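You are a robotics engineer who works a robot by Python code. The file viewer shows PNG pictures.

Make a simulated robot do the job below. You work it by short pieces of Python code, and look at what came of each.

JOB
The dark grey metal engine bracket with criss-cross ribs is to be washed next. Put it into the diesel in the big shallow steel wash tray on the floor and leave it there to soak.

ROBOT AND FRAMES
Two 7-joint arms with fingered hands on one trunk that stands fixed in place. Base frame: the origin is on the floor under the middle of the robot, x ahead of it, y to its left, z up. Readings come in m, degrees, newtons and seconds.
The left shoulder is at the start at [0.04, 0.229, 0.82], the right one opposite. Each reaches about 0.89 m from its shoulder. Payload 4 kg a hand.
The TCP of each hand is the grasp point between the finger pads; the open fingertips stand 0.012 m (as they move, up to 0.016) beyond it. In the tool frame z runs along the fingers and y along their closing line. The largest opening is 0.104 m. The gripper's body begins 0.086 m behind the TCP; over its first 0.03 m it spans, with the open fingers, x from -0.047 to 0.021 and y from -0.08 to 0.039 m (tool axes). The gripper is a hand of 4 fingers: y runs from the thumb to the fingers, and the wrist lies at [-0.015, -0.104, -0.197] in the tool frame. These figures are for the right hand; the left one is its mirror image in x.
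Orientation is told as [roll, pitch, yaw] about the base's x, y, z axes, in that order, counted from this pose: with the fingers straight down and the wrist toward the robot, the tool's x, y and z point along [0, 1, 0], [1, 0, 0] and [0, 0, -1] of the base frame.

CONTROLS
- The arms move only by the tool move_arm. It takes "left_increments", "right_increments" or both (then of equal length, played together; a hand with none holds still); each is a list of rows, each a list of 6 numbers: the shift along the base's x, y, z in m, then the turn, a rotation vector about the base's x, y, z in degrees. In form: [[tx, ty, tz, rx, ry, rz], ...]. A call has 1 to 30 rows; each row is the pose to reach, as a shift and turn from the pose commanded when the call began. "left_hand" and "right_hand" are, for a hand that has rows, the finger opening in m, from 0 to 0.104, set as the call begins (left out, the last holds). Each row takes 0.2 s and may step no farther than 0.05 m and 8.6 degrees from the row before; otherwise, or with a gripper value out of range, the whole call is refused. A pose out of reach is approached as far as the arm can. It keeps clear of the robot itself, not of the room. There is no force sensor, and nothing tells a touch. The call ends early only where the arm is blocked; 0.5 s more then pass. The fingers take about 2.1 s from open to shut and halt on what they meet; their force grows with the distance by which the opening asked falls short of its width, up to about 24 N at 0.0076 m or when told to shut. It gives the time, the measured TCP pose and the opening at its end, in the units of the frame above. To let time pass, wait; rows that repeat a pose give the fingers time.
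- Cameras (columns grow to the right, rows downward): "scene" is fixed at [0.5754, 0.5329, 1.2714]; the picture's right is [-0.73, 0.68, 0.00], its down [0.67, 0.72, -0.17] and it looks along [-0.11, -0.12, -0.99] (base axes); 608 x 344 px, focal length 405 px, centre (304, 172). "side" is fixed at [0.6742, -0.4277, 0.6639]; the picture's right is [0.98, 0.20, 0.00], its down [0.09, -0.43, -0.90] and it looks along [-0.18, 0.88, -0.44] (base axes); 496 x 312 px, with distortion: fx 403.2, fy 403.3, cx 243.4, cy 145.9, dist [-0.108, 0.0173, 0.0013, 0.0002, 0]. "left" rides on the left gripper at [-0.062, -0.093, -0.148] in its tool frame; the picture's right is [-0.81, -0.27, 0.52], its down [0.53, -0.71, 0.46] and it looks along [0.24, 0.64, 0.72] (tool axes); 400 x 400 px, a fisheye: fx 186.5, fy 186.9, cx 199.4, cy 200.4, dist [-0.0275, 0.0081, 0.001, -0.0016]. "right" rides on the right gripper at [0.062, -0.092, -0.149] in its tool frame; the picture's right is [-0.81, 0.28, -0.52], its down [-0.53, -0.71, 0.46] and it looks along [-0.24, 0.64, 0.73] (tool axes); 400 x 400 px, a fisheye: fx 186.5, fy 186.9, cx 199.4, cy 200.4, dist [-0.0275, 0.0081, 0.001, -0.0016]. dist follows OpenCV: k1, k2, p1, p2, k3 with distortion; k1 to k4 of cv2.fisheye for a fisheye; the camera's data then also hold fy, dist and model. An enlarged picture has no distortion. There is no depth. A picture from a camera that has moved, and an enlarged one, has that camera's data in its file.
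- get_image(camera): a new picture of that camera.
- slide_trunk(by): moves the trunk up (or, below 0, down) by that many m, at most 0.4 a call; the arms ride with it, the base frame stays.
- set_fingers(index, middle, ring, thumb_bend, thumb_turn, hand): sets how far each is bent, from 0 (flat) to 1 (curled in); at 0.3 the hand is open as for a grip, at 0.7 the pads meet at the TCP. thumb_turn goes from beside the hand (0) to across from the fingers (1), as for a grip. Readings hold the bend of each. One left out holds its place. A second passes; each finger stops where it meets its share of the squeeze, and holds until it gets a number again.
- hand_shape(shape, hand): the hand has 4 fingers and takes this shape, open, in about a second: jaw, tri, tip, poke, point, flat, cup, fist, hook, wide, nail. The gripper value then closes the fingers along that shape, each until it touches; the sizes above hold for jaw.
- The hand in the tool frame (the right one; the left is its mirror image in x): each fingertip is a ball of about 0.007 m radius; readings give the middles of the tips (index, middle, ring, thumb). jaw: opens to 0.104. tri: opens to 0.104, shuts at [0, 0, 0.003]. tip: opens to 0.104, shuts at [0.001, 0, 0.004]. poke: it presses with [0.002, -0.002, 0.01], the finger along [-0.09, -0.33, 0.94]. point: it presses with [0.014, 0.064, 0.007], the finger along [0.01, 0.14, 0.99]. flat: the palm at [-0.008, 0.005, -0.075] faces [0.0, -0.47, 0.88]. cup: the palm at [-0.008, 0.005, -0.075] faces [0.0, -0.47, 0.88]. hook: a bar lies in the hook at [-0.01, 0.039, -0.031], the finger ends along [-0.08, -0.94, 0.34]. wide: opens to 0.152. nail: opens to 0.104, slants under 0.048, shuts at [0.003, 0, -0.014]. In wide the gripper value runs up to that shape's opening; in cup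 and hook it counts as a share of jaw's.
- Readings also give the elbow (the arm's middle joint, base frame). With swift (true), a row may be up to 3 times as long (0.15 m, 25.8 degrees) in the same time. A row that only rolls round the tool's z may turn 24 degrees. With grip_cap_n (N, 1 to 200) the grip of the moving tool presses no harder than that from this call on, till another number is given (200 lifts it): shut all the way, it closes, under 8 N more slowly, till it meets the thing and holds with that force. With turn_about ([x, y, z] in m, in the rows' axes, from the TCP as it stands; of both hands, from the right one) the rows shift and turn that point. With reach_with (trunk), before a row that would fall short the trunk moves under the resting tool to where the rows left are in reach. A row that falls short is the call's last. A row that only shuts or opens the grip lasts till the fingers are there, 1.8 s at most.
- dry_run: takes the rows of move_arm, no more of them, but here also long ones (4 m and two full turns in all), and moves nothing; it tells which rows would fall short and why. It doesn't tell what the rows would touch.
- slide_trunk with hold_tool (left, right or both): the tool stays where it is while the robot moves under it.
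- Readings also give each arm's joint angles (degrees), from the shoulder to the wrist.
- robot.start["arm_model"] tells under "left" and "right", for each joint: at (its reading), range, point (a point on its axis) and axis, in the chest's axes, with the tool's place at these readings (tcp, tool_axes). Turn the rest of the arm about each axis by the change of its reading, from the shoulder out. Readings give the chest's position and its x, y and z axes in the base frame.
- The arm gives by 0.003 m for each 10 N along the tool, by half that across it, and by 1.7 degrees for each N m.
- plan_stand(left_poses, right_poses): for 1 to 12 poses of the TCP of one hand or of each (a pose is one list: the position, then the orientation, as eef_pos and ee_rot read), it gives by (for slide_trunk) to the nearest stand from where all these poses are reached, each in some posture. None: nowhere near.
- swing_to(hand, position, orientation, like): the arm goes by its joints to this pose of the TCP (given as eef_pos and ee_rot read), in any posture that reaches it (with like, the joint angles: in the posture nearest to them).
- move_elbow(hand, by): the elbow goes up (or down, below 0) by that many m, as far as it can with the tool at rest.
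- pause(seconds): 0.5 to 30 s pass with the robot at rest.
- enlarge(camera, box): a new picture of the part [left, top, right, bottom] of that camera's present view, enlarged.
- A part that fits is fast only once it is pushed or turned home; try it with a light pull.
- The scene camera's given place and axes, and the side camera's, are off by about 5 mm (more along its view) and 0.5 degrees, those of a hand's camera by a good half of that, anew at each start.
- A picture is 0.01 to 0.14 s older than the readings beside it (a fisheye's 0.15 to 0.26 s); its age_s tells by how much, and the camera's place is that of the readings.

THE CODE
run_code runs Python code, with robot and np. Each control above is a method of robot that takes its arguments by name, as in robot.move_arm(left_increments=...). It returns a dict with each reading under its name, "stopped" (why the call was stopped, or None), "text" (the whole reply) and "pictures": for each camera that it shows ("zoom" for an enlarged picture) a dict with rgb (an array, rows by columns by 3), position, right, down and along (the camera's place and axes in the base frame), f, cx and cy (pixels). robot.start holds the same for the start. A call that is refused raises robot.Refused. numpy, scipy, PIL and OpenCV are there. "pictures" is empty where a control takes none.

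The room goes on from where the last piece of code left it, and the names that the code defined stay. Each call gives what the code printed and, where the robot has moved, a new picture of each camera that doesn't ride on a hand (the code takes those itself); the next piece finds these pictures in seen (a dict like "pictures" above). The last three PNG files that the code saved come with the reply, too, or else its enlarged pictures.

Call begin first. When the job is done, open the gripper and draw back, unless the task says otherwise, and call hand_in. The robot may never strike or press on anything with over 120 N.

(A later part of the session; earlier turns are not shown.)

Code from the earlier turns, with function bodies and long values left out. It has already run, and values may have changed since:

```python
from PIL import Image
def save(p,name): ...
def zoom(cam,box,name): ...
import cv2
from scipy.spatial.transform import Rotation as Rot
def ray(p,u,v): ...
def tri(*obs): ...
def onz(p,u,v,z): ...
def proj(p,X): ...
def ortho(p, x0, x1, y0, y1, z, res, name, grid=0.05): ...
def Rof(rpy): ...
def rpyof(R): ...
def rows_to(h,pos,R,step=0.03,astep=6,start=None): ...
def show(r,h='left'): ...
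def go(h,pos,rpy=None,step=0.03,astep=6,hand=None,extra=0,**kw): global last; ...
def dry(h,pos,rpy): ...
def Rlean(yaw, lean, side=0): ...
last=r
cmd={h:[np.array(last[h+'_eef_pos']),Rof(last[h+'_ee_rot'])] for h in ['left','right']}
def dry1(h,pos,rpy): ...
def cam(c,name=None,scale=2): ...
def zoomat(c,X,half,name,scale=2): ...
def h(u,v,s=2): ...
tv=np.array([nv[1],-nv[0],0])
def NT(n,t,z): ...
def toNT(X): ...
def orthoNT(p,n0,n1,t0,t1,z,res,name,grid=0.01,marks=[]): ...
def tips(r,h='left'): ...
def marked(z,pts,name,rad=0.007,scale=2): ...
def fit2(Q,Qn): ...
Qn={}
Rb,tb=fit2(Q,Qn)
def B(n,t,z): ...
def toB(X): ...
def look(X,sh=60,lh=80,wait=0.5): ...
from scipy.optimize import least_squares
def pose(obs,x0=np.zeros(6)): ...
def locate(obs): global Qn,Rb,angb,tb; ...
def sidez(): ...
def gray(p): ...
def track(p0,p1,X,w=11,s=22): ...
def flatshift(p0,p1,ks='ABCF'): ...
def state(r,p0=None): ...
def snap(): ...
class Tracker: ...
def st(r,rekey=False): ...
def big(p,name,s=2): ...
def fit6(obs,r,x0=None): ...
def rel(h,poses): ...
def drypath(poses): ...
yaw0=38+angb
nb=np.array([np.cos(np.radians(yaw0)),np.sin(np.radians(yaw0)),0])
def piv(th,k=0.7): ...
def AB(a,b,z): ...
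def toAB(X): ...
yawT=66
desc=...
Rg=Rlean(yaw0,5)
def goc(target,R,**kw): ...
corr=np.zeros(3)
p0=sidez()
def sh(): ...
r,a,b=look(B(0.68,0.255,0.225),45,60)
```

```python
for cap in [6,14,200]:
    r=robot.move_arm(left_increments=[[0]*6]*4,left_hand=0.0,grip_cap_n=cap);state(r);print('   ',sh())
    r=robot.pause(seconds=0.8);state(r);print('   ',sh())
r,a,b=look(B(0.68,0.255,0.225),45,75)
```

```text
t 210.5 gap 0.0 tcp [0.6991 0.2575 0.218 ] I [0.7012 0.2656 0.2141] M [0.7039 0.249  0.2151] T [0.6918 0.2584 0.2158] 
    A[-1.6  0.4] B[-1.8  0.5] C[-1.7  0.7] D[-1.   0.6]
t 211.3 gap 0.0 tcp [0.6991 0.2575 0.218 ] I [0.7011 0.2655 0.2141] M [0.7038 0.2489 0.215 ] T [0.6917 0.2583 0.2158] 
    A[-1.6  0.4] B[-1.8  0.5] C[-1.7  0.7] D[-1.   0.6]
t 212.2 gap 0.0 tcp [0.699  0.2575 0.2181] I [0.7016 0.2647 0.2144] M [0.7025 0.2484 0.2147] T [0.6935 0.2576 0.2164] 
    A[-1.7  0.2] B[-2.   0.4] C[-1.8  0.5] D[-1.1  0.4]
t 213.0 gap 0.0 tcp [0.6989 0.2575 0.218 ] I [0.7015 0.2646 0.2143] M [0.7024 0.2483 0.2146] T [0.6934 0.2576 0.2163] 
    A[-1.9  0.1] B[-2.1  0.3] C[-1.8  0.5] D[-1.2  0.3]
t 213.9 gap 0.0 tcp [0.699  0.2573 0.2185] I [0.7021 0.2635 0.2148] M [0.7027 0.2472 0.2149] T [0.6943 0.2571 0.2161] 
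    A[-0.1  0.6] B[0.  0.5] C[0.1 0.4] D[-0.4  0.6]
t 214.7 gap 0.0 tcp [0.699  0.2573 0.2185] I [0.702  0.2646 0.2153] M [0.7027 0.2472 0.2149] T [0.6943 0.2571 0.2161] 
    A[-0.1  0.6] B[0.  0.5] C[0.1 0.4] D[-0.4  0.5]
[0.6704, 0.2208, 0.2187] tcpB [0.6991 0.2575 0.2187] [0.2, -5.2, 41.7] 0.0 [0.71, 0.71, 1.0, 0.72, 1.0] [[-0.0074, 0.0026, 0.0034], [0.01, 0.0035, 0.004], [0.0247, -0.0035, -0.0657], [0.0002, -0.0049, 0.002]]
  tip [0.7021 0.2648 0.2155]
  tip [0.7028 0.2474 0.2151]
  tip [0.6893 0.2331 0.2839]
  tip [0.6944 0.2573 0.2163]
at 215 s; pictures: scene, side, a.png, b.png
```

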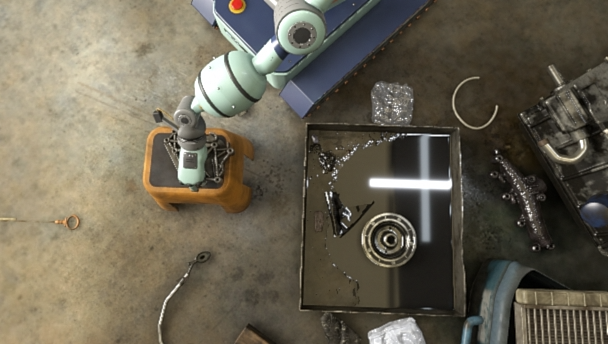

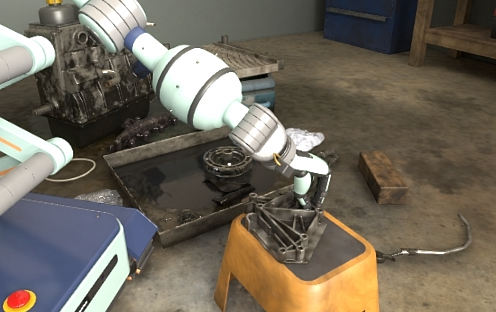

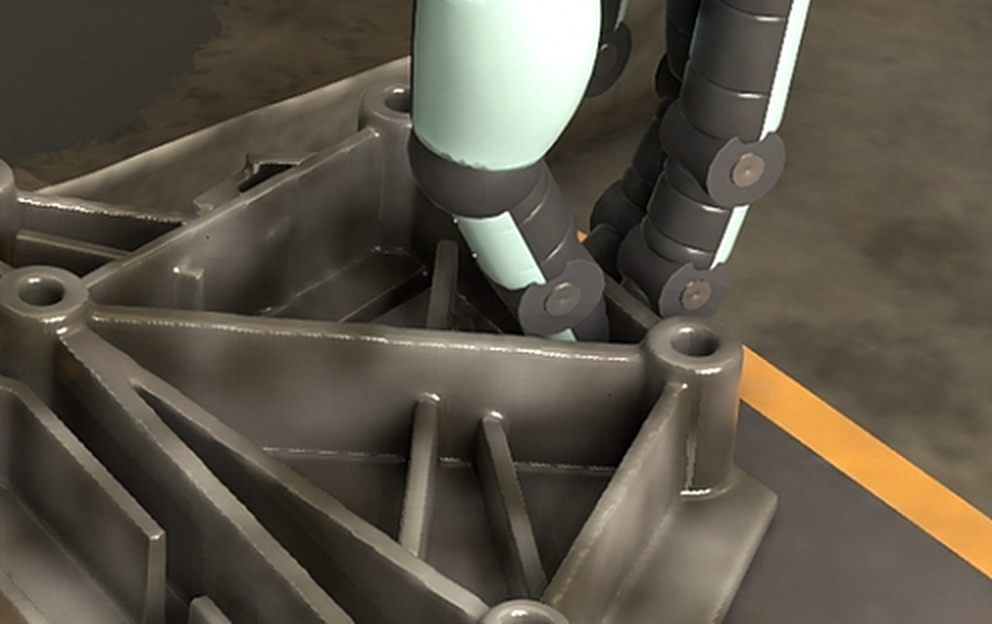

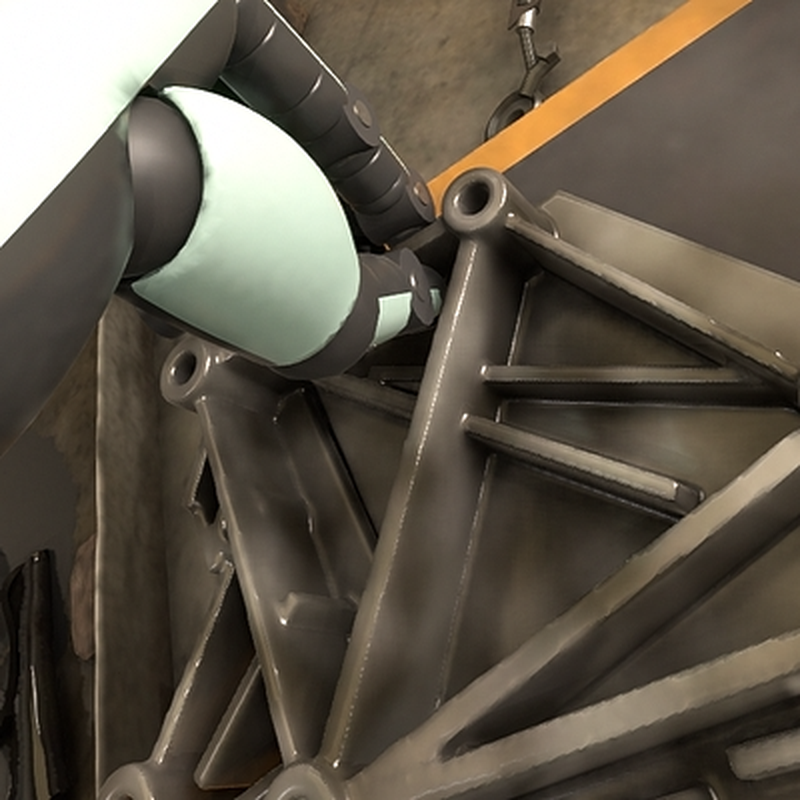

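```python
pl=cam('left');u,v=proj(pl,B(0.665,0.26,0.22))[0];LBOX=[int(u-90),int(v-90),int(u+90),int(v+90)]
G1=cmd['left'][0].copy();yaw1=yaw0
def piv(th,k=0.7):
    t=np.radians(th);return G1+nb*k*(0.127*np.cos(t)-0.018*np.sin(t)-0.127)+np.array([0,0,0.127*np.sin(t)+0.018*np.cos(t)-0.018])
def hz(): return robot.enlarge(camera='left',box=LBOX)['pictures']['zoom']
Href=hz();Rr=Rof(r['left_ee_rot']);pr=np.array(r['left_eef_pos'])
feat={k:proj(Href,Qn[k])[0] for k in 'CDFG'}
def trackpx(g0,g1,uv0,uv1,w=10,s=14):
    u,v=np.round(uv0).astype(int)+60;U,V=np.round(uv1).astype(int)+60
    g0=np.pad(g0,60,mode='edge');g1=np.pad(g1,60,mode='edge')
    m=cv2.matchTemplate(g1[V-w-s:V+w+s+1,U-w-s:U+w+s+1],g0[v-w:v+w+1,u-w:u+w+1],cv2.TM_CCOEFF_NORMED)
    j,i=np.unravel_index(m.argmax(),m.shape)
    def sub(a,b,c): return 0.5*(a-c)/(a-2*b+c)
    di=sub(*m[j,i-1:i+2]) if 0<i<m.shape[1]-1 else 0; dj=sub(*m[j-1:j+2,i]) if 0<j<m.shape[0]-1 else 0
    return np.array([U-60+i+di-s,V-60+j+dj-s])+(uv0-np.round(uv0)),m.max()
cur={k:feat[k].copy() for k in feat};Hprev=Href
def slip():
    global Hprev
    H=hz();out=[]
    for k in cur:
        cur[k],c=trackpx(gray(Hprev),gray(H),cur[k],cur[k]);out.append('%s%s(%.2f)'%(k,(cur[k]-feat[k]).round(1),c))
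    Hprev=H;return ' '.join(out)
print(feat,'px per mm at F',Href['f']/((Qn['F']-Href['position'])@Href['along'])/1000)
for th in [2,4]:
    r=go('left',piv(th),Rlean(yaw1,5+th+th*0.5),step=0.0015,astep=1)
    r=robot.pause(seconds=0.5);print('   ',r['left_fingertips'],slip())
big(Href,'c.png');big(Hprev,'b.png');big(sidez(),'a.png')
```

```text
{'C': array([327.296 , 145.0305]), 'D': array([128.6066, 294.7575]), 'F': array([194.2379,  71.7399]), 'G': array([ 91.3553, 131.1148])} px per mm at F 1.6105892384581297
t 216.5 stop None left [0.6704, 0.2213, 0.2209] [0.3, -8.2, 41.7] gap 0.0 q [42.8, 4.4, -48.6, 32.8, -14.7, -55.1, 89.9] elbow [0.2896, 0.2298, 0.5557] chest [0.0112, 0.0005, 0.795]
    [[-0.0079, 0.0037, 0.0037], [0.0098, 0.0039, 0.0035], [0.0247, -0.0035, -0.0657], [-0.0022, -0.005, 0.0023]] C[ 2.  -4.2](0.99) D[-1.9 -4. ](0.98) F[ 2.8 -1.8](0.89) G[ 2.9 -1.9](0.93)
t 218.0 stop None left [0.6705, 0.2224, 0.2241] [0.3, -10.9, 41.5] gap 0.0 q [41.9, 4.8, -49.9, 34.9, -17.5, -56.5, 92.5] elbow [0.2858, 0.2338, 0.5515] chest [0.0112, 0.0005, 0.795]
    [[-0.007, 0.0034, 0.0044], [0.0103, 0.0033, 0.004], [0.0247, -0.0035, -0.0657], [-0.0022, -0.005, 0.0023]] C[ 1.1 -4.5](0.98) D[-3.8 -3.9](0.99) F[ 2.3 -1.9](0.92) G[ 2.7 -2. ](0.90)
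at 218 s; pictures: scene, side, c.png, b.png, a.png
```

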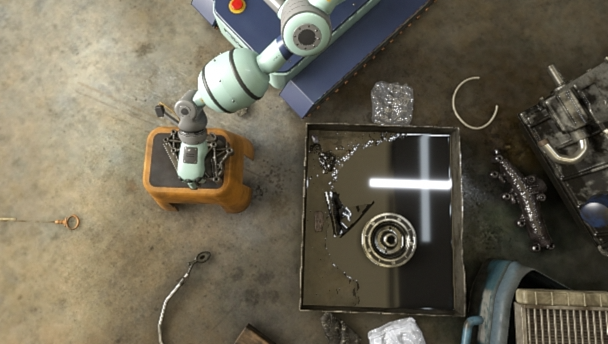

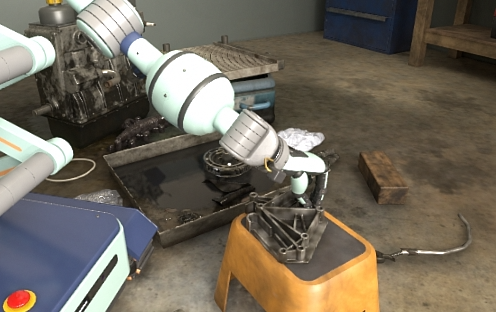

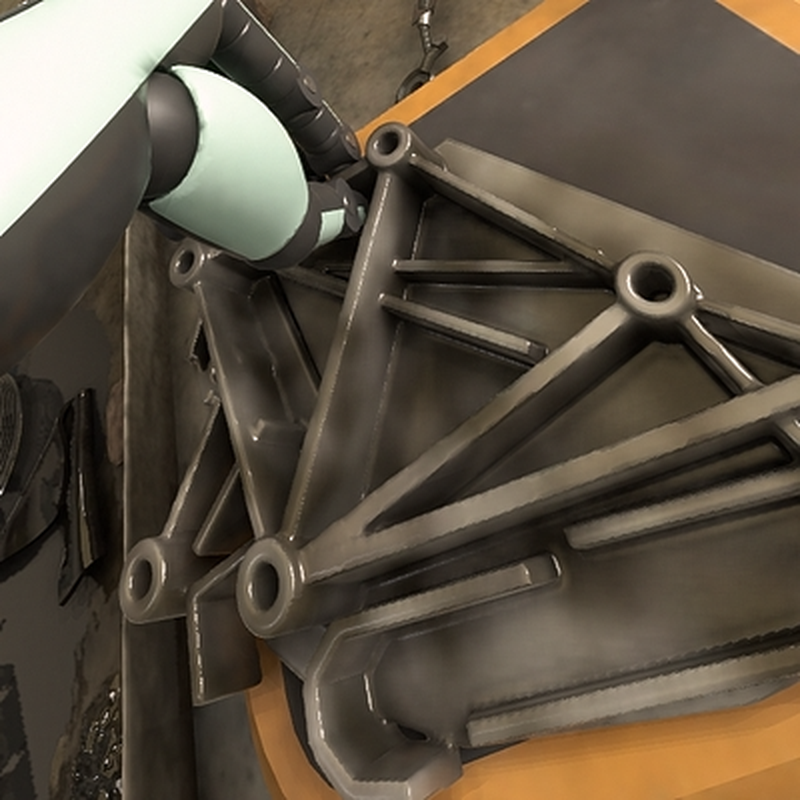

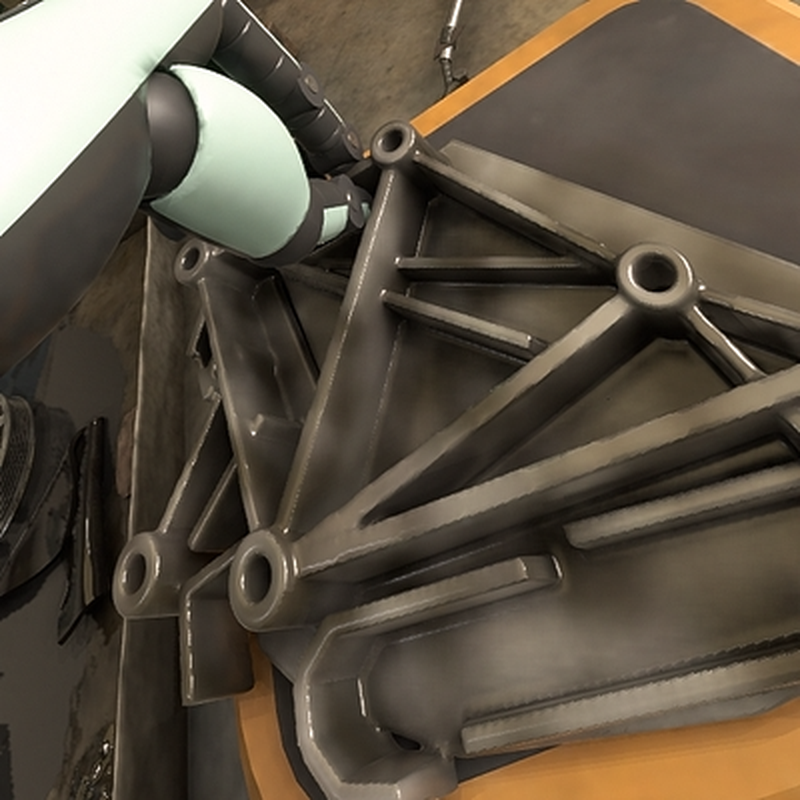

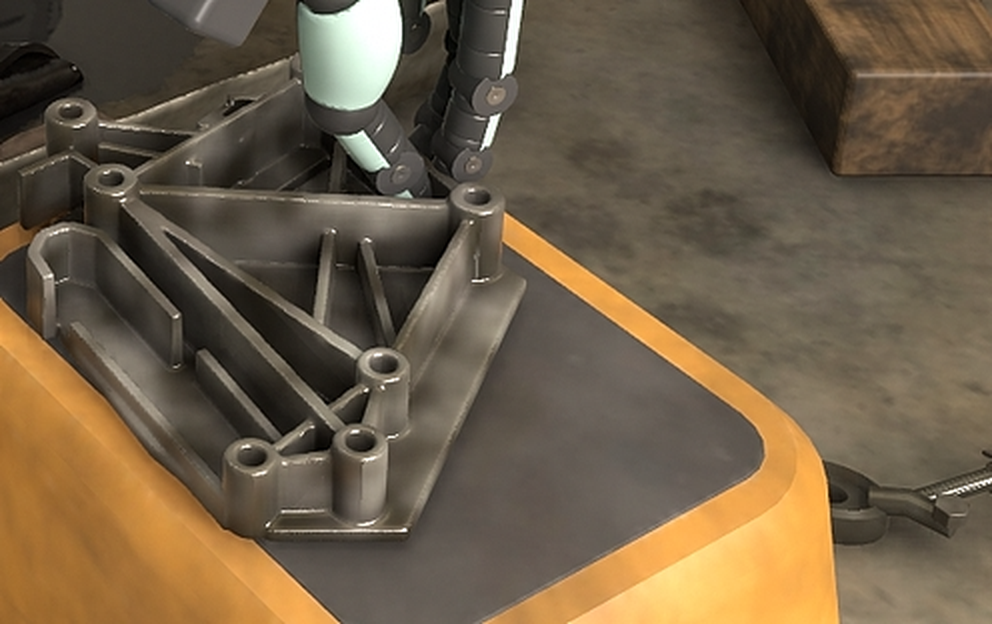

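```python
Pm={k:Qn[k].copy() for k in Qn};cm=B(0.633,0.266,0.211);tbv=np.r_[Rb@tv[:2],0]
# refine the reference pixels by hand (2x picture), keep the tracked offsets
man=dict(C=h(653,281),D=h(265,589),F=h(388,143),G=h(186,263))
for k in man:
    d=cur[k]-feat[k];feat[k]=np.array(man[k]);cur[k]=feat[k]+d
def pnp(H,uv,x0):
    def f(x):
        R=Rot.from_rotvec(x[3:]).as_matrix()
        return np.concatenate([proj(H,R@(Pm[k]-cm)+cm+x[:3])[0]-uv[k] for k in uv])
    s=least_squares(f,x0);return s.x,np.sqrt(np.mean(s.fun**2))
x0,e=pnp(Href,feat,np.zeros(6));print(x0,e)
R_=Rot.from_rotvec(x0[3:]).as_matrix()
xs=x0.copy()
def report(r):
    global xs
    s=slip();xs,e=pnp(Hprev,cur,xs);R=Rot.from_rotvec(xs[3:]).as_matrix()
    Tb=[toB(R.T@(X-cm-xs[:3])+cm) for X in tips(r)[[0,1,3]]]
    up=R[:,2];nn=R@nb;tt=R@tbv
    print('t',r['t'],'tilt n %.1f t %.1f'%(np.degrees(np.arctan2(nn[2],up[2])),np.degrees(np.arcsin(tt[2]))),'I',Tb[0],'M',Tb[1],'T',Tb[2],'rms %.2f'%e,'\n     ',s)
    return Tb
T0=report(robot.pause(seconds=0.5))
for th in [8,12,16,20]:
    r=go('left',piv(th),Rlean(yaw1,5+th+2),step=0.002,astep=1)
    Tb=report(robot.pause(seconds=0.5))
    if np.linalg.norm(cur['F']-feat['F'])>9: print('slip');break
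big(Hprev,'b.png');big(sidez(),'a.png')
```

```text
[ 0.0012 -0.0003 -0.0005 -0.0101 -0.0089  0.0149] 0.45166671321138757
t 219.0 tilt n 2.6 t 1.3 I [0.7035 0.2621 0.2158] M [0.7033 0.2448 0.2166] T [0.6949 0.2574 0.2168] rms 0.39 
      C[ 1.2 -4.9](0.97) D[-3.8 -4. ](1.00) F[ 2.2 -2. ](0.99) G[ 2.7 -2. ](0.99)
t 220.5 stop None left [0.6689, 0.2202, 0.2352] [0.1, -15.1, 41.4] gap 0.0 q [40.2, 6.1, -51.4, 39.9, -21.7, -59.8, 95.6] elbow [0.2748, 0.2419, 0.5457] chest [0.0112, 0.0005, 0.795]
t 221.0 tilt n 7.0 t 1.4 I [0.701  0.2634 0.2169] M [0.7019 0.2458 0.2171] T [0.6933 0.2582 0.2173] rms 0.48 
      C[ 2.3 -8. ](0.99) D[-0.9 -3. ](0.98) F[ 2.1 -2.3](0.95) G[ 2.7 -1.2](0.93)
t 223.1 stop None left [0.6672, 0.2179, 0.2421] [0.0, -19.1, 41.3] gap 0.0 q [38.8, 6.9, -53.0, 43.3, -25.8, -62.6, 98.8] elbow [0.2715, 0.2455, 0.5379] chest [0.0112, 0.0005, 0.795]
t 223.6 tilt n 11.1 t 1.4 I [0.7016 0.2625 0.2155] M [0.7028 0.2448 0.2155] T [0.6941 0.2571 0.2157] rms 0.54 
      C[ 3.1 -8.3](0.97) D[-0.5 -2.6](0.94) F[ 2.3 -2.1](0.96) G[ 2.6 -1.2](0.86)
t 225.0 stop None left [0.6653, 0.2163, 0.2527] [0.1, -23.2, 41.2] gap 0.0 q [38.7, 7.6, -56.8, 45.2, -28.1, -65.6, 102.2] elbow [0.2712, 0.2497, 0.5377] chest [0.0112, 0.0005, 0.7954]
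t 225.5 tilt n 15.3 t 1.2 I [0.7011 0.2634 0.2174] M [0.7027 0.2472 0.2169] T [0.6936 0.258  0.2176] rms 0.40 
      C[ 3.7 -8.4](0.97) D[ 0.7 -2.5](0.96) F[ 2.4 -2.1](0.98) G[ 2.7 -0.6](0.83)
t 227.0 stop None left [0.6636, 0.2154, 0.2615] [0.4, -27.0, 41.1] gap 0.0 q [38.0, 7.7, -58.2, 46.7, -31.7, -68.2, 104.4] elbow [0.2653, 0.2493, 0.535] chest [0.0112, 0.0005, 0.7954]
t 227.5 tilt n 19.2 t 1.2 I [0.702  0.2629 0.2182] M [0.7037 0.2446 0.2182] T [0.694  0.2571 0.2182] rms 0.44 
      C[  4.4 -12.1](0.97) D[ 4.5 -1.6](0.96) F[ 2.3 -2.4](0.97) G[2.7 0.8](0.87)
at 228 s; pictures: scene, side, b.png, a.png
```

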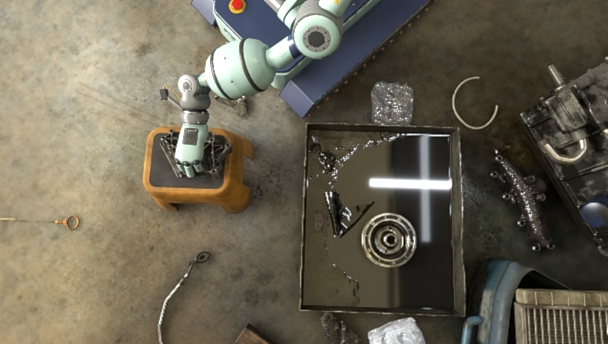

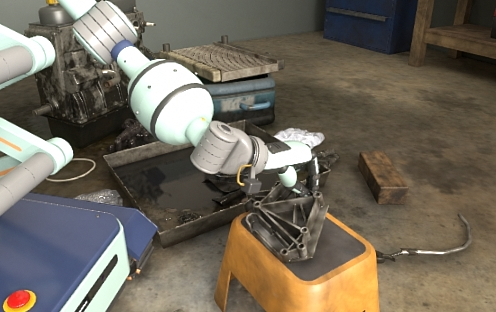

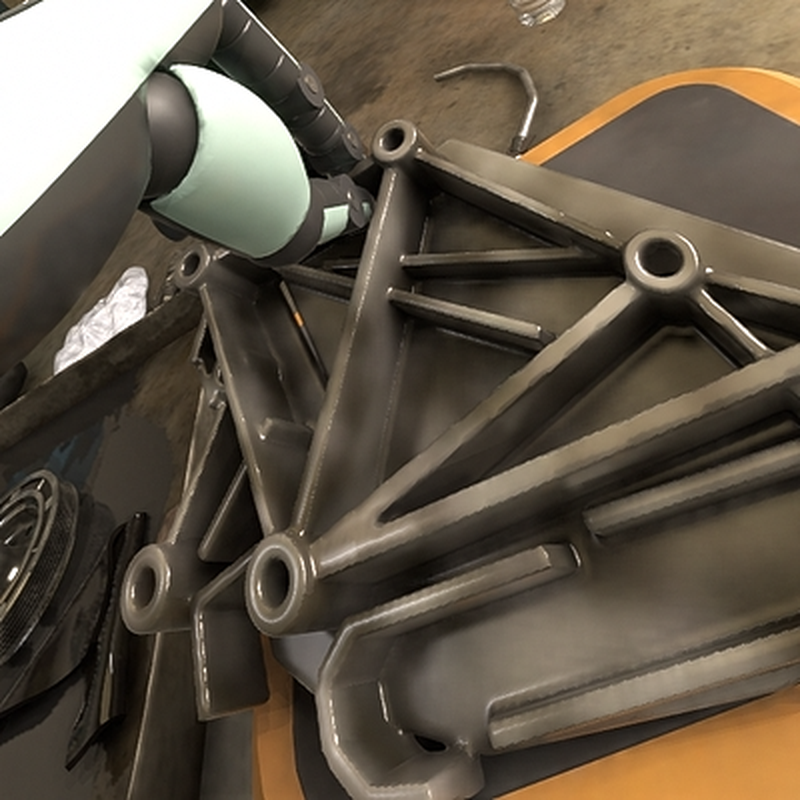

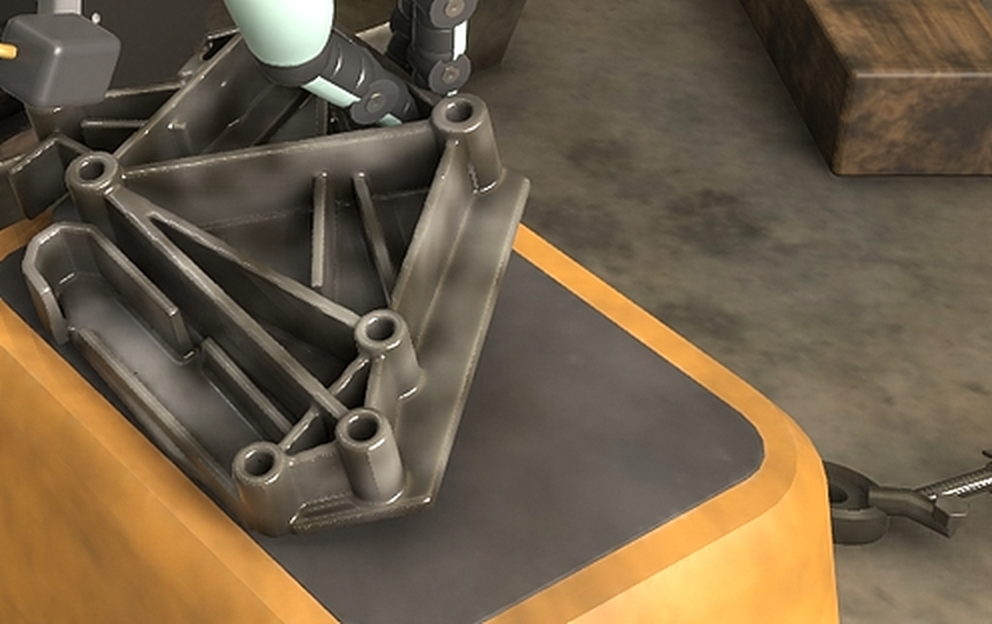

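```python
for th in [26,32,38,44,50,56,62]:
    r=go('left',piv(th),Rlean(yaw1,th+5),step=0.003,astep=1.5)
    Tb=report(robot.pause(seconds=0.5))
    if np.linalg.norm(cur['F']-feat['F'])>9: print('slip');break
big(Hprev,'b.png');zoomat('side',cmd['left'][0]-[0.02,0.02,0.05],80,'a.png');
```

```text
t 229.0 stop None left [0.6598, 0.2124, 0.2714] [0.1, -31.1, 41.5] gap 0.0 q [37.1, 7.9, -59.6, 48.8, -35.6, -71.6, 106.7] elbow [0.2592, 0.2508, 0.5331] chest [0.0112, 0.0005, 0.7954]
t 229.5 tilt n 24.7 t 1.3 I [0.702  0.2621 0.2173] M [0.7049 0.2494 0.2185] T [0.6951 0.2574 0.2161] rms 0.46 
      C[  8.5 -11.1](0.99) D[11.4  2. ](0.96) F[ 3.9 -1.6](0.93) G[3.  2.7](0.87)
t 231.2 stop None left [0.6573, 0.2067, 0.2831] [-0.2, -37.2, 41.8] gap 0.0 q [36.5, 7.1, -61.9, 48.6, -41.2, -75.2, 110.4] elbow [0.2588, 0.2443, 0.5297] chest [0.0112, 0.0005, 0.7954]
t 231.7 tilt n 30.8 t 1.1 I [0.7014 0.2629 0.2177] M [0.7051 0.2475 0.2164] T [0.6944 0.2583 0.2179] rms 0.39 
      C[ 8.5 -8.2](0.99) D[9.5 1. ](0.99) F[ 4.6 -1.4](0.93) G[2.9 1.5](0.95)
t 233.0 stop None left [0.6507, 0.2036, 0.2925] [0.2, -43.1, 41.2] gap 0.0 q [35.9, 6.3, -64.3, 47.6, -46.4, -78.5, 113.6] elbow [0.2527, 0.2392, 0.5263] chest [0.0112, 0.0005, 0.7954]
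t 233.5 tilt n 36.1 t 1.1 I [0.7027 0.2616 0.2177] M [0.7065 0.2462 0.2163] T [0.6949 0.2573 0.2164] rms 0.54 
      C[  8.6 -11.2](0.99) D[9.3 1.2](0.97) F[ 4.5 -1.8](0.96) G[2.7 1.4](0.90)
t 235.1 stop None left [0.6449, 0.1978, 0.3009] [-0.1, -49.2, 41.7] gap 0.0 q [35.6, 4.8, -66.6, 45.2, -51.3, -82.1, 117.3] elbow [0.2501, 0.2308, 0.5227] chest [0.0112, 0.0005, 0.7954]
t 235.6 tilt n 42.5 t 0.9 I [0.7    0.2632 0.2174] M [0.7032 0.2477 0.2158] T [0.6934 0.259  0.2163] rms 0.66 
      C[  8.8 -10. ](0.96) D[9.3 0.5](0.99) F[ 5.1 -1.7](0.89) G[2.4 0.2](0.75)
t 236.8 stop None left [0.6403, 0.1932, 0.3093] [0.3, -55.1, 41.2] gap 0.0 q [35.8, 2.3, -68.9, 39.9, -55.7, -85.1, 121.1] elbow [0.2506, 0.2117, 0.5227] chest [0.0112, 0.0005, 0.7954]
t 237.3 tilt n 47.8 t 0.9 I [0.7011 0.2625 0.218 ] M [0.7043 0.2471 0.2164] T [0.6945 0.2583 0.2169] rms 0.74 
      C[  8.1 -10.1](0.97) D[7.5 0. ](0.98) F[ 5.  -1.7](0.98) G[ 2.5 -0.3](0.93)
t 239.1 stop None left [0.6331, 0.189, 0.3153] [0.1, -61.2, 41.4] gap 0.0 q [37.3, -0.6, -76.1, 32.9, -54.8, -89.6, 126.8] elbow [0.2569, 0.1959, 0.5266] chest [0.011, -0.0014, 0.7958]
t 239.6 tilt n 53.0 t 0.7 I [0.701  0.2619 0.2169] M [0.7041 0.2453 0.2165] T [0.6939 0.2562 0.2166] rms 0.74 
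      C[  8.5 -13.6](0.93) D[ 5.9 -3.1](0.93) F[ 5.2 -2.7](0.96) G[ 1.3 -2.3](0.94)
t 242.6 stop None left [0.6256, 0.1837, 0.3202] [0.0, -66.3, 41.8] gap 0.0 q [48.2, -8.3, -135.5, 23.4, 1.9, -97.1, 142.6] elbow [0.2764, 0.1577, 0.5508] chest [0.0112, -0.0014, 0.7959]
t 243.1 tilt n 58.7 t 0.8 I [0.7021 0.2604 0.2179] M [0.7042 0.2444 0.217 ] T [0.6939 0.2553 0.2174] rms 1.06 
      C[ 10.2 -13.4](0.96) D[ 8.6 -1.8](0.96) F[ 6.3 -2.6](0.94) G[ 1.1 -3.2](0.89)
at 243 s; pictures: scene, side, b.png, a.png
```

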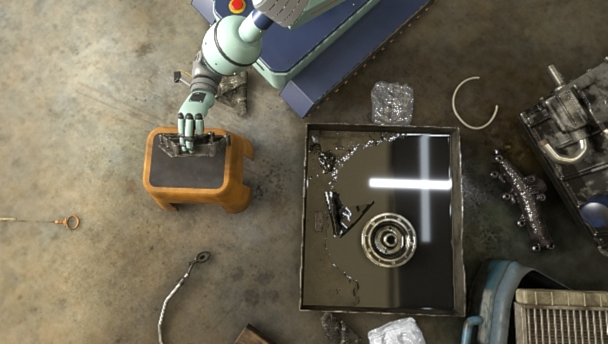

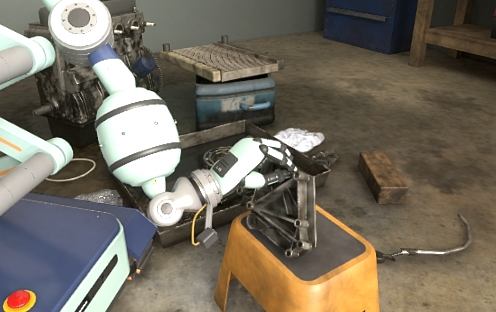

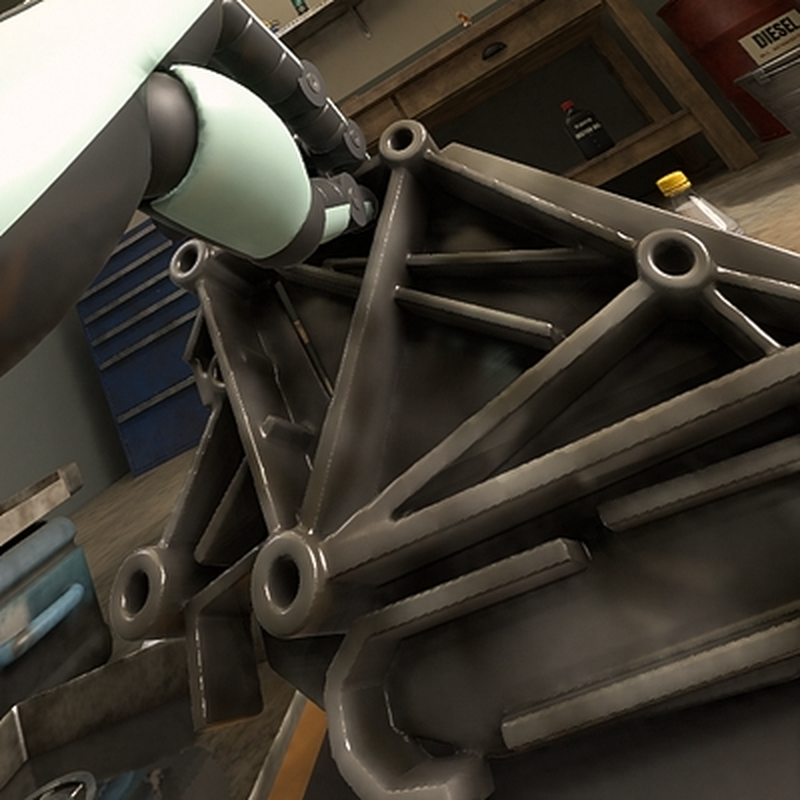

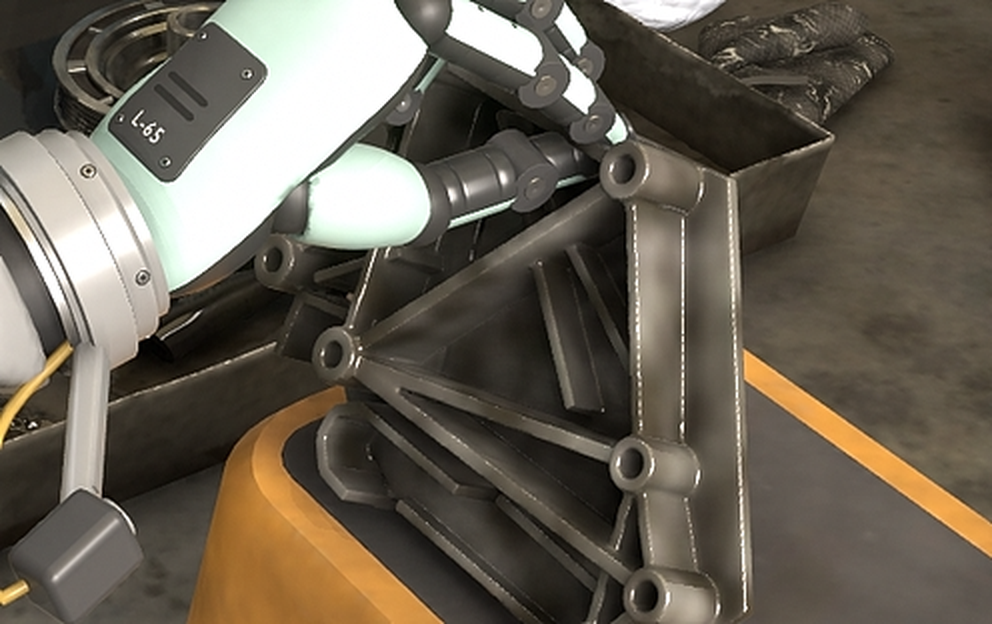

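```python
P62=cmd['left'][0].copy()
for dz,ln in [(0.008,69),(0.016,71),(0.026,72),(0.04,72)]:
    r=go('left',P62+[-0.4*dz,-0.1*dz,dz],Rlean(yaw1,ln),step=0.002,astep=1)
    Tb=report(robot.pause(seconds=0.5))
    if np.linalg.norm(cur['F']-feat['F'])>14: print('slip');break
big(Hprev,'b.png');zoomat('side',cmd['left'][0]-[0.02,0.02,0.06],90,'a.png');
```

```text
t 244.6 stop None left [0.6252, 0.1835, 0.3291] [0.5, -68.4, 41.3] gap 0.0 q [47.2, -7.1, -128.3, 24.1, -6.9, -99.0, 140.7] elbow [0.2758, 0.1625, 0.5533] chest [0.0108, 0.0008, 0.7974]
t 245.1 tilt n 59.1 t -1.4 I [0.7001 0.2636 0.2231] M [0.702  0.2469 0.2202] T [0.6924 0.2587 0.2217] rms 2.41 
      C[14.2 -5.6](0.92) D[  6.8 -11.7](0.39) F[ 7.4 -0.2](0.77) G[1.5 0.1](0.55)
t 246.6 stop None left [0.6218, 0.182, 0.336] [-0.9, -69.9, 42.7] gap 0.0 q [47.2, -5.4, -123.6, 27.2, -12.7, -101.9, 139.5] elbow [0.2807, 0.1697, 0.5525] chest [0.0108, 0.0008, 0.7972]
t 247.1 tilt n 62.7 t 0.2 I [0.6973 0.2626 0.2233] M [0.7001 0.2466 0.2224] T [0.6903 0.2576 0.2218] rms 2.90 
      C[15.2 -6.7](0.95) D[ 16.8 -11.6](0.86) F[7.8 0.4](0.83) G[1.6 3.2](0.83)
t 248.8 stop None left [0.6167, 0.182, 0.3461] [-0.3, -71.1, 41.9] gap 0.0 q [45.7, -1.1, -111.1, 34.1, -27.4, -104.8, 134.4] elbow [0.2793, 0.1944, 0.5508] chest [0.0108, 0.0007, 0.7975]
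t 249.3 tilt n 64.7 t -1.1 I [0.6988 0.2613 0.224 ] M [0.7005 0.245  0.2228] T [0.6905 0.2562 0.223 ] rms 3.44 
      C[16.4  1.2](0.95) D[ 13.5 -11.9](0.89) F[8.7 2.6](0.95) G[2.5 2.9](0.82)
t 252.1 stop None left [0.6106, 0.1792, 0.3611] [-0.1, -71.1, 41.7] gap 0.0 q [47.9, 2.8, -111.1, 44.2, -28.0, -109.5, 131.2] elbow [0.2888, 0.2169, 0.5572] chest [0.0108, 0.0007, 0.7975]
t 252.7 tilt n 62.8 t 1.1 I [0.7004 0.2612 0.2242] M [0.7028 0.2436 0.223 ] T [0.6915 0.2572 0.2243] rms 2.87 
      C[ 16.5 -10.1](0.76) D[22.4 -9.8](0.77) F[8.7 0.8](0.92) G[1.4 5.6](0.83)
at 253 s; pictures: scene, side, b.png, a.png
```

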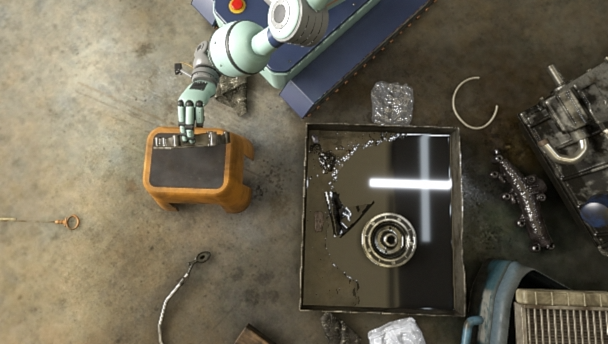

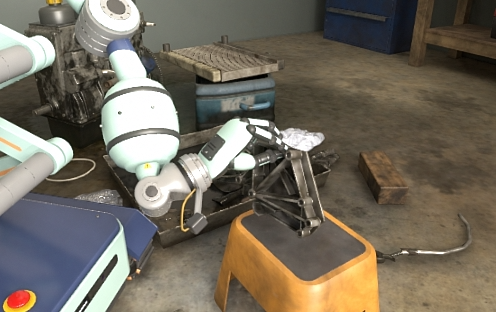

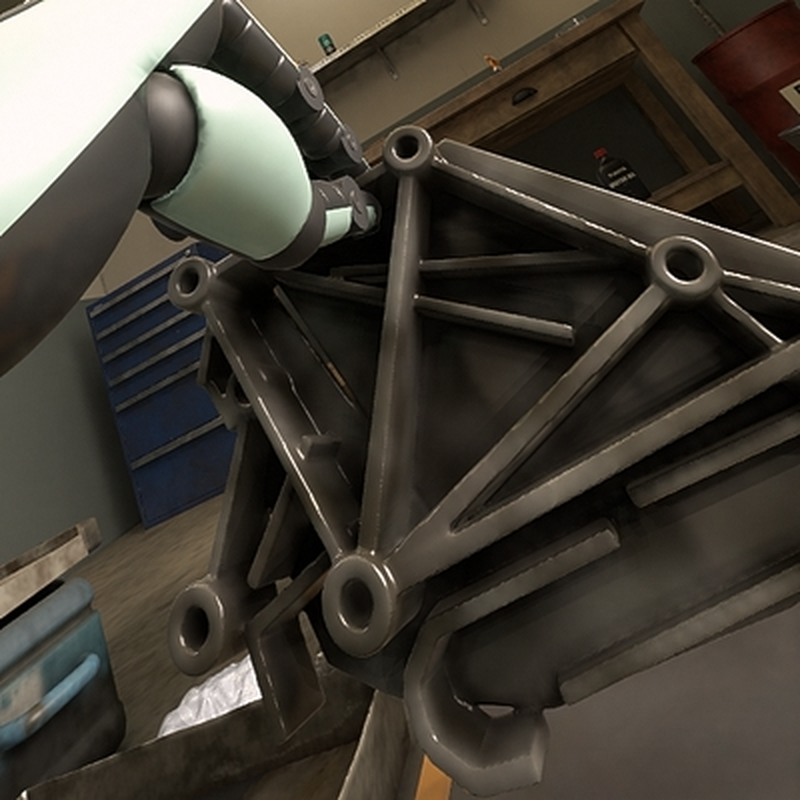

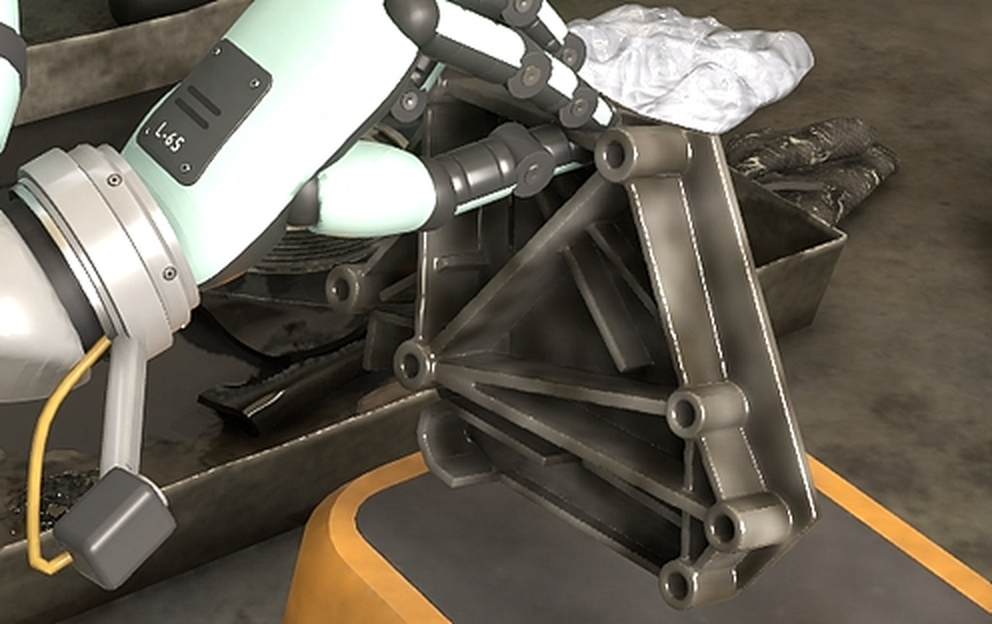

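```python
cur=dict(F=np.array(h(408,149)),G=np.array(h(189,283)),C=np.array(h(685,266)),D=np.array(h(356,601)),E=np.array(h(194,628)))
feat={k:cur[k].copy() for k in cur}
for i in range(3): Tb=report(robot.pause(seconds=1.0))
R=Rot.from_rotvec(xs[3:]).as_matrix()
for nm,p in dict(hook=(0.569,0.243,0.2),bulge=(0.568,0.30,0.2),A=(0.572,0.333,0.2),Atop=(0.572,0.333,0.224),hooktop=(0.569,0.243,0.223)).items():
    print(nm,R@(B(*p)-cm)+cm+xs[:3])
```

```text
t 253.7 tilt n 72.9 t 6.0 I [0.7033 0.2624 0.2206] M [0.7062 0.2507 0.2187] T [0.6946 0.2586 0.2219] rms 0.21 
      F[-0.8 -2.8](0.91) G[0.9 1.1](0.90) C[ -0.8 -11. ](0.96) D[ 8.8 -2.6](0.96) E[6.2 3.8](0.97)
t 254.7 tilt n 72.5 t 2.8 I [0.7036 0.2622 0.2208] M [0.7054 0.2499 0.2181] T [0.6944 0.2579 0.2216] rms 0.24 
      F[ 0. -1.](0.94) G[-0.3 -3.7](0.88) C[-1.5 -0. ](0.96) D[-5.2 -3.2](0.97) E[-5.1 -4.7](0.96)
t 255.7 tilt n 72.1 t 5.0 I [0.7035 0.2631 0.2212] M [0.7057 0.2517 0.2191] T [0.6949 0.2574 0.2221] rms 0.35 
      F[-1.2 -1.4](0.91) G[-0.4  0.3](0.88) C[-1.9 -7. ](0.92) D[ 2.8 -2.3](0.98) E[1.  3.1](0.98)
hook [0.599  0.1663 0.2274]
bulge [0.6441 0.1317 0.2314]
A [0.6708 0.1131 0.238 ]
Atop [0.6565 0.0952 0.2454]
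hooktop [0.5853 0.1492 0.2344]
at 256 s; pictures: scene, side, 582_zoom.png, 584_zoom.png, 586_zoom.png
```

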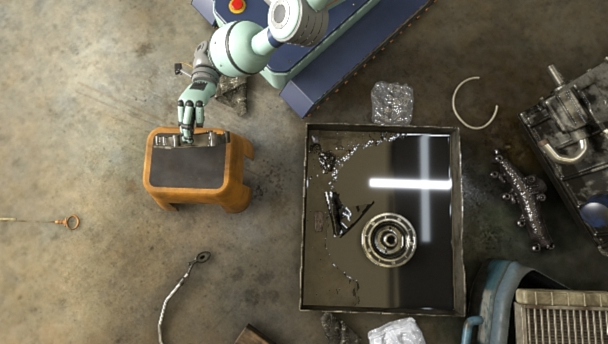

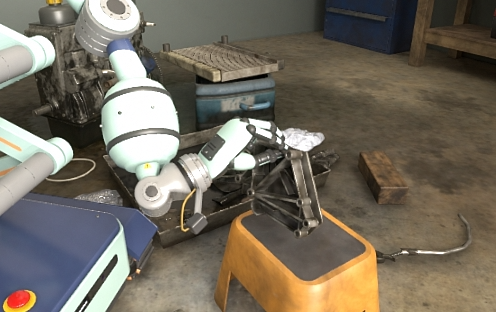

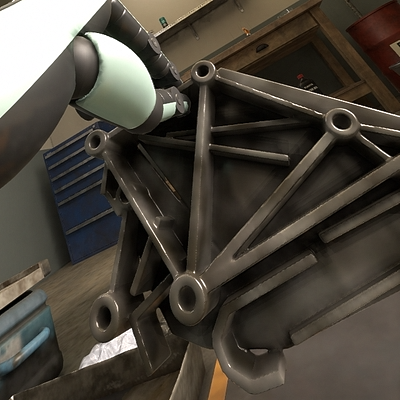

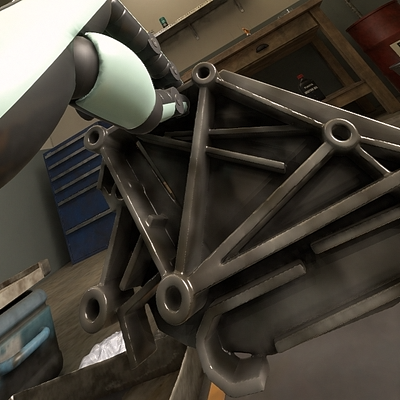

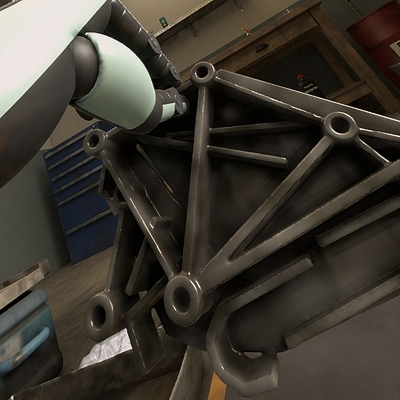

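```python
def trackpx(g0,g1,uv0,uv1,w=10,s=22):
    u,v=np.round(uv0).astype(int)+60;U,V=np.round(uv1).astype(int)+60
    g0=np.pad(g0,60,mode='edge');g1=np.pad(g1,60,mode='edge')
    m=cv2.matchTemplate(g1[V-w-s:V+w+s+1,U-w-s:U+w+s+1],g0[v-w:v+w+1,u-w:u+w+1],cv2.TM_CCOEFF_NORMED)
    j,i=np.unravel_index(m.argmax(),m.shape)
    def sub(a,b,c): return 0.5*(a-c)/(a-2*b+c)
    di=sub(*m[j,i-1:i+2]) if 0<i<m.shape[1]-1 else 0; dj=sub(*m[j-1:j+2,i]) if 0<j<m.shape[0]-1 else 0
    return np.array([U-60+i+di-s,V-60+j+dj-s])+(uv0-np.round(uv0)),m.max()
r=robot.move_elbow(hand='left',by=-0.05);show(r);report(r)
print(dry1('left',cmd['left'][0]+[-0.005,0,0.01],Rlean(yaw1,80)))
big(Hprev,'b.png')
```

```text
t 257.0 stop None left [0.6101, 0.179, 0.361] [-0.1, -71.0, 41.6] gap 0.0 q [34.7, 3.8, -75.5, 44.9, -64.8, -99.3, 120.5] elbow [0.2427, 0.2202, 0.5175] chest [0.0104, 0.0001, 0.7964]
t 257.0 tilt n 68.5 t 4.3 I [0.7008 0.2643 0.2271] M [0.7046 0.2505 0.2246] T [0.6923 0.2557 0.227 ] rms 10.72 
      F[-1.1  6.5](0.95) G[ -7.2 -11.6](0.84) C[-3.  -4.9](0.69) D[-14.2 -24.3](0.48) E[ 8.9 16.1](0.64)
every row is in reach
at 257 s; pictures: scene, side, b.png
```

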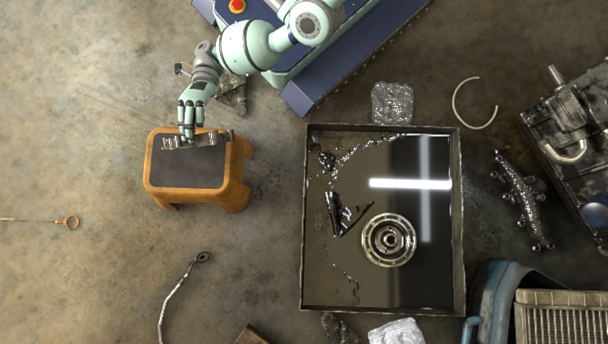

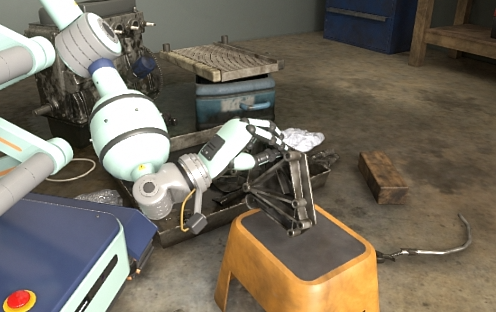

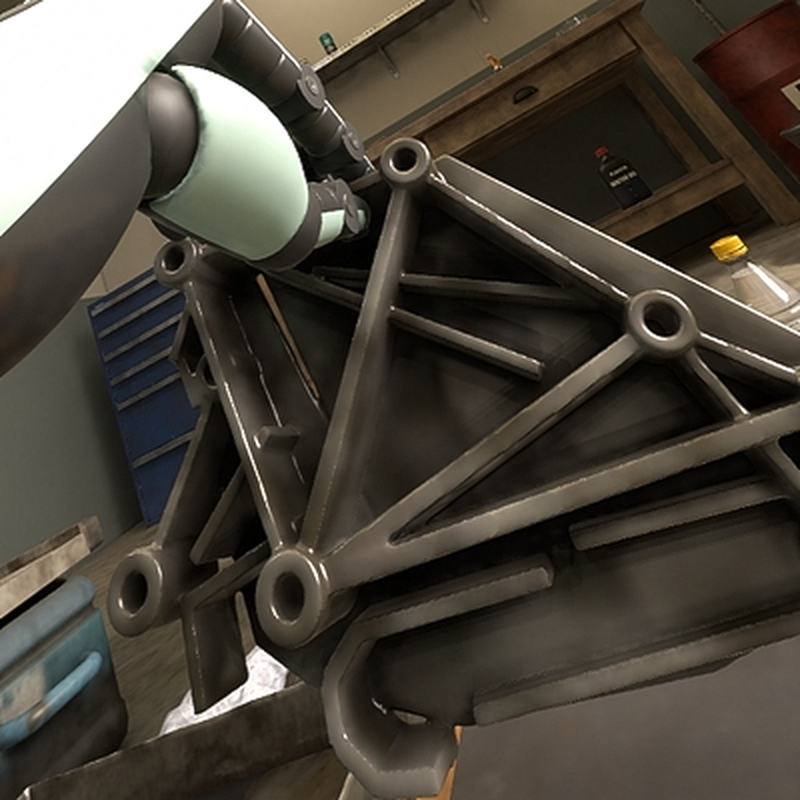

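```python
def manual(H,d,r):
    global xs,cur,Hprev
    cur={k:np.array(h(*d[k])) for k in d};Hprev=H
    xs,e=pnp(H,cur,xs);R=Rot.from_rotvec(xs[3:]).as_matrix()
    Tb=[toB(R.T@(X-cm-xs[:3])+cm) for X in tips(r)[[0,1,3]]]
    up=R[:,2];nn=R@nb;tt=R@tbv
    print('t',r['t'],'tilt n %.1f t %.1f'%(np.degrees(np.arctan2(nn[2],np.hypot(nn[0],nn[1]))),np.degrees(np.arcsin(tt[2]))),'plate normal elev %.1f'%np.degrees(np.arcsin(up[2])),'I',Tb[0],'M',Tb[1],'T',Tb[2],'rms %.2f'%e)
manual(Hprev,dict(F=(405,160),G=(174,262),C=(660,320),D=(292,595),E=(135,592)),r)
def smooth(pos,R,n,extra=0,**kw):
    global last
    p0,Ra=cmd['left'];d=np.array(pos)-p0;rv=Rot.from_matrix(R@Ra.T).as_rotvec(degrees=True)
    s=[(1-np.cos(np.pi*k/n))/2 for k in range(1,n+1)]+[1]*extra
    r=robot.move_arm(left_increments=[list(np.r_[d*x,rv*x]) for x in s],**kw);last=r
    cmd['left']=[np.array(pos,float),R]
    if r['stopped'] or np.linalg.norm(np.array(r['left_eef_pos'])-pos)>0.01:
        print('!!',r['text']); cmd['left']=[np.array(r['left_eef_pos']),Rof(r['left_ee_rot'])]
    show(r);return r
r=smooth(cmd['left'][0]+[-0.005,0,0.004],Rlean(yaw1,80),12)
ims=[];rs=[]
for i in range(4):
    r=robot.pause(seconds=0.5);ims.append(hz());rs.append(r)
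def sheet(ims,name,cols=2,s=2):
    I=[np.array(Image.fromarray(p['rgb']).resize((p['rgb'].shape[1]*s,p['rgb'].shape[0]*s),Image.LANCZOS)) for p in ims]
    Image.fromarray(np.vstack([np.hstack(I[i:i+cols]) for i in range(0,len(I),cols)])).save(name)
sheet(ims,'a.png',2,1);big(ims[-1],'b.png')
```

```text
t 257.0 tilt n 73.9 t -4.2 plate normal elev 15.7 I [0.7042 0.2651 0.2212] M [0.7053 0.2508 0.2192] T [0.6943 0.2581 0.2224] rms 0.17
t 260.5 stop None left [0.6054, 0.1807, 0.3671] [0.1, -79.1, 41.7] gap 0.0 q [36.2, -0.8, -80.9, 32.0, -65.5, -103.1, 127.8] elbow [0.2488, 0.1952, 0.5236] chest [0.0104, 0.0002, 0.7954]
at 262 s; pictures: scene, side, a.png, b.png
```

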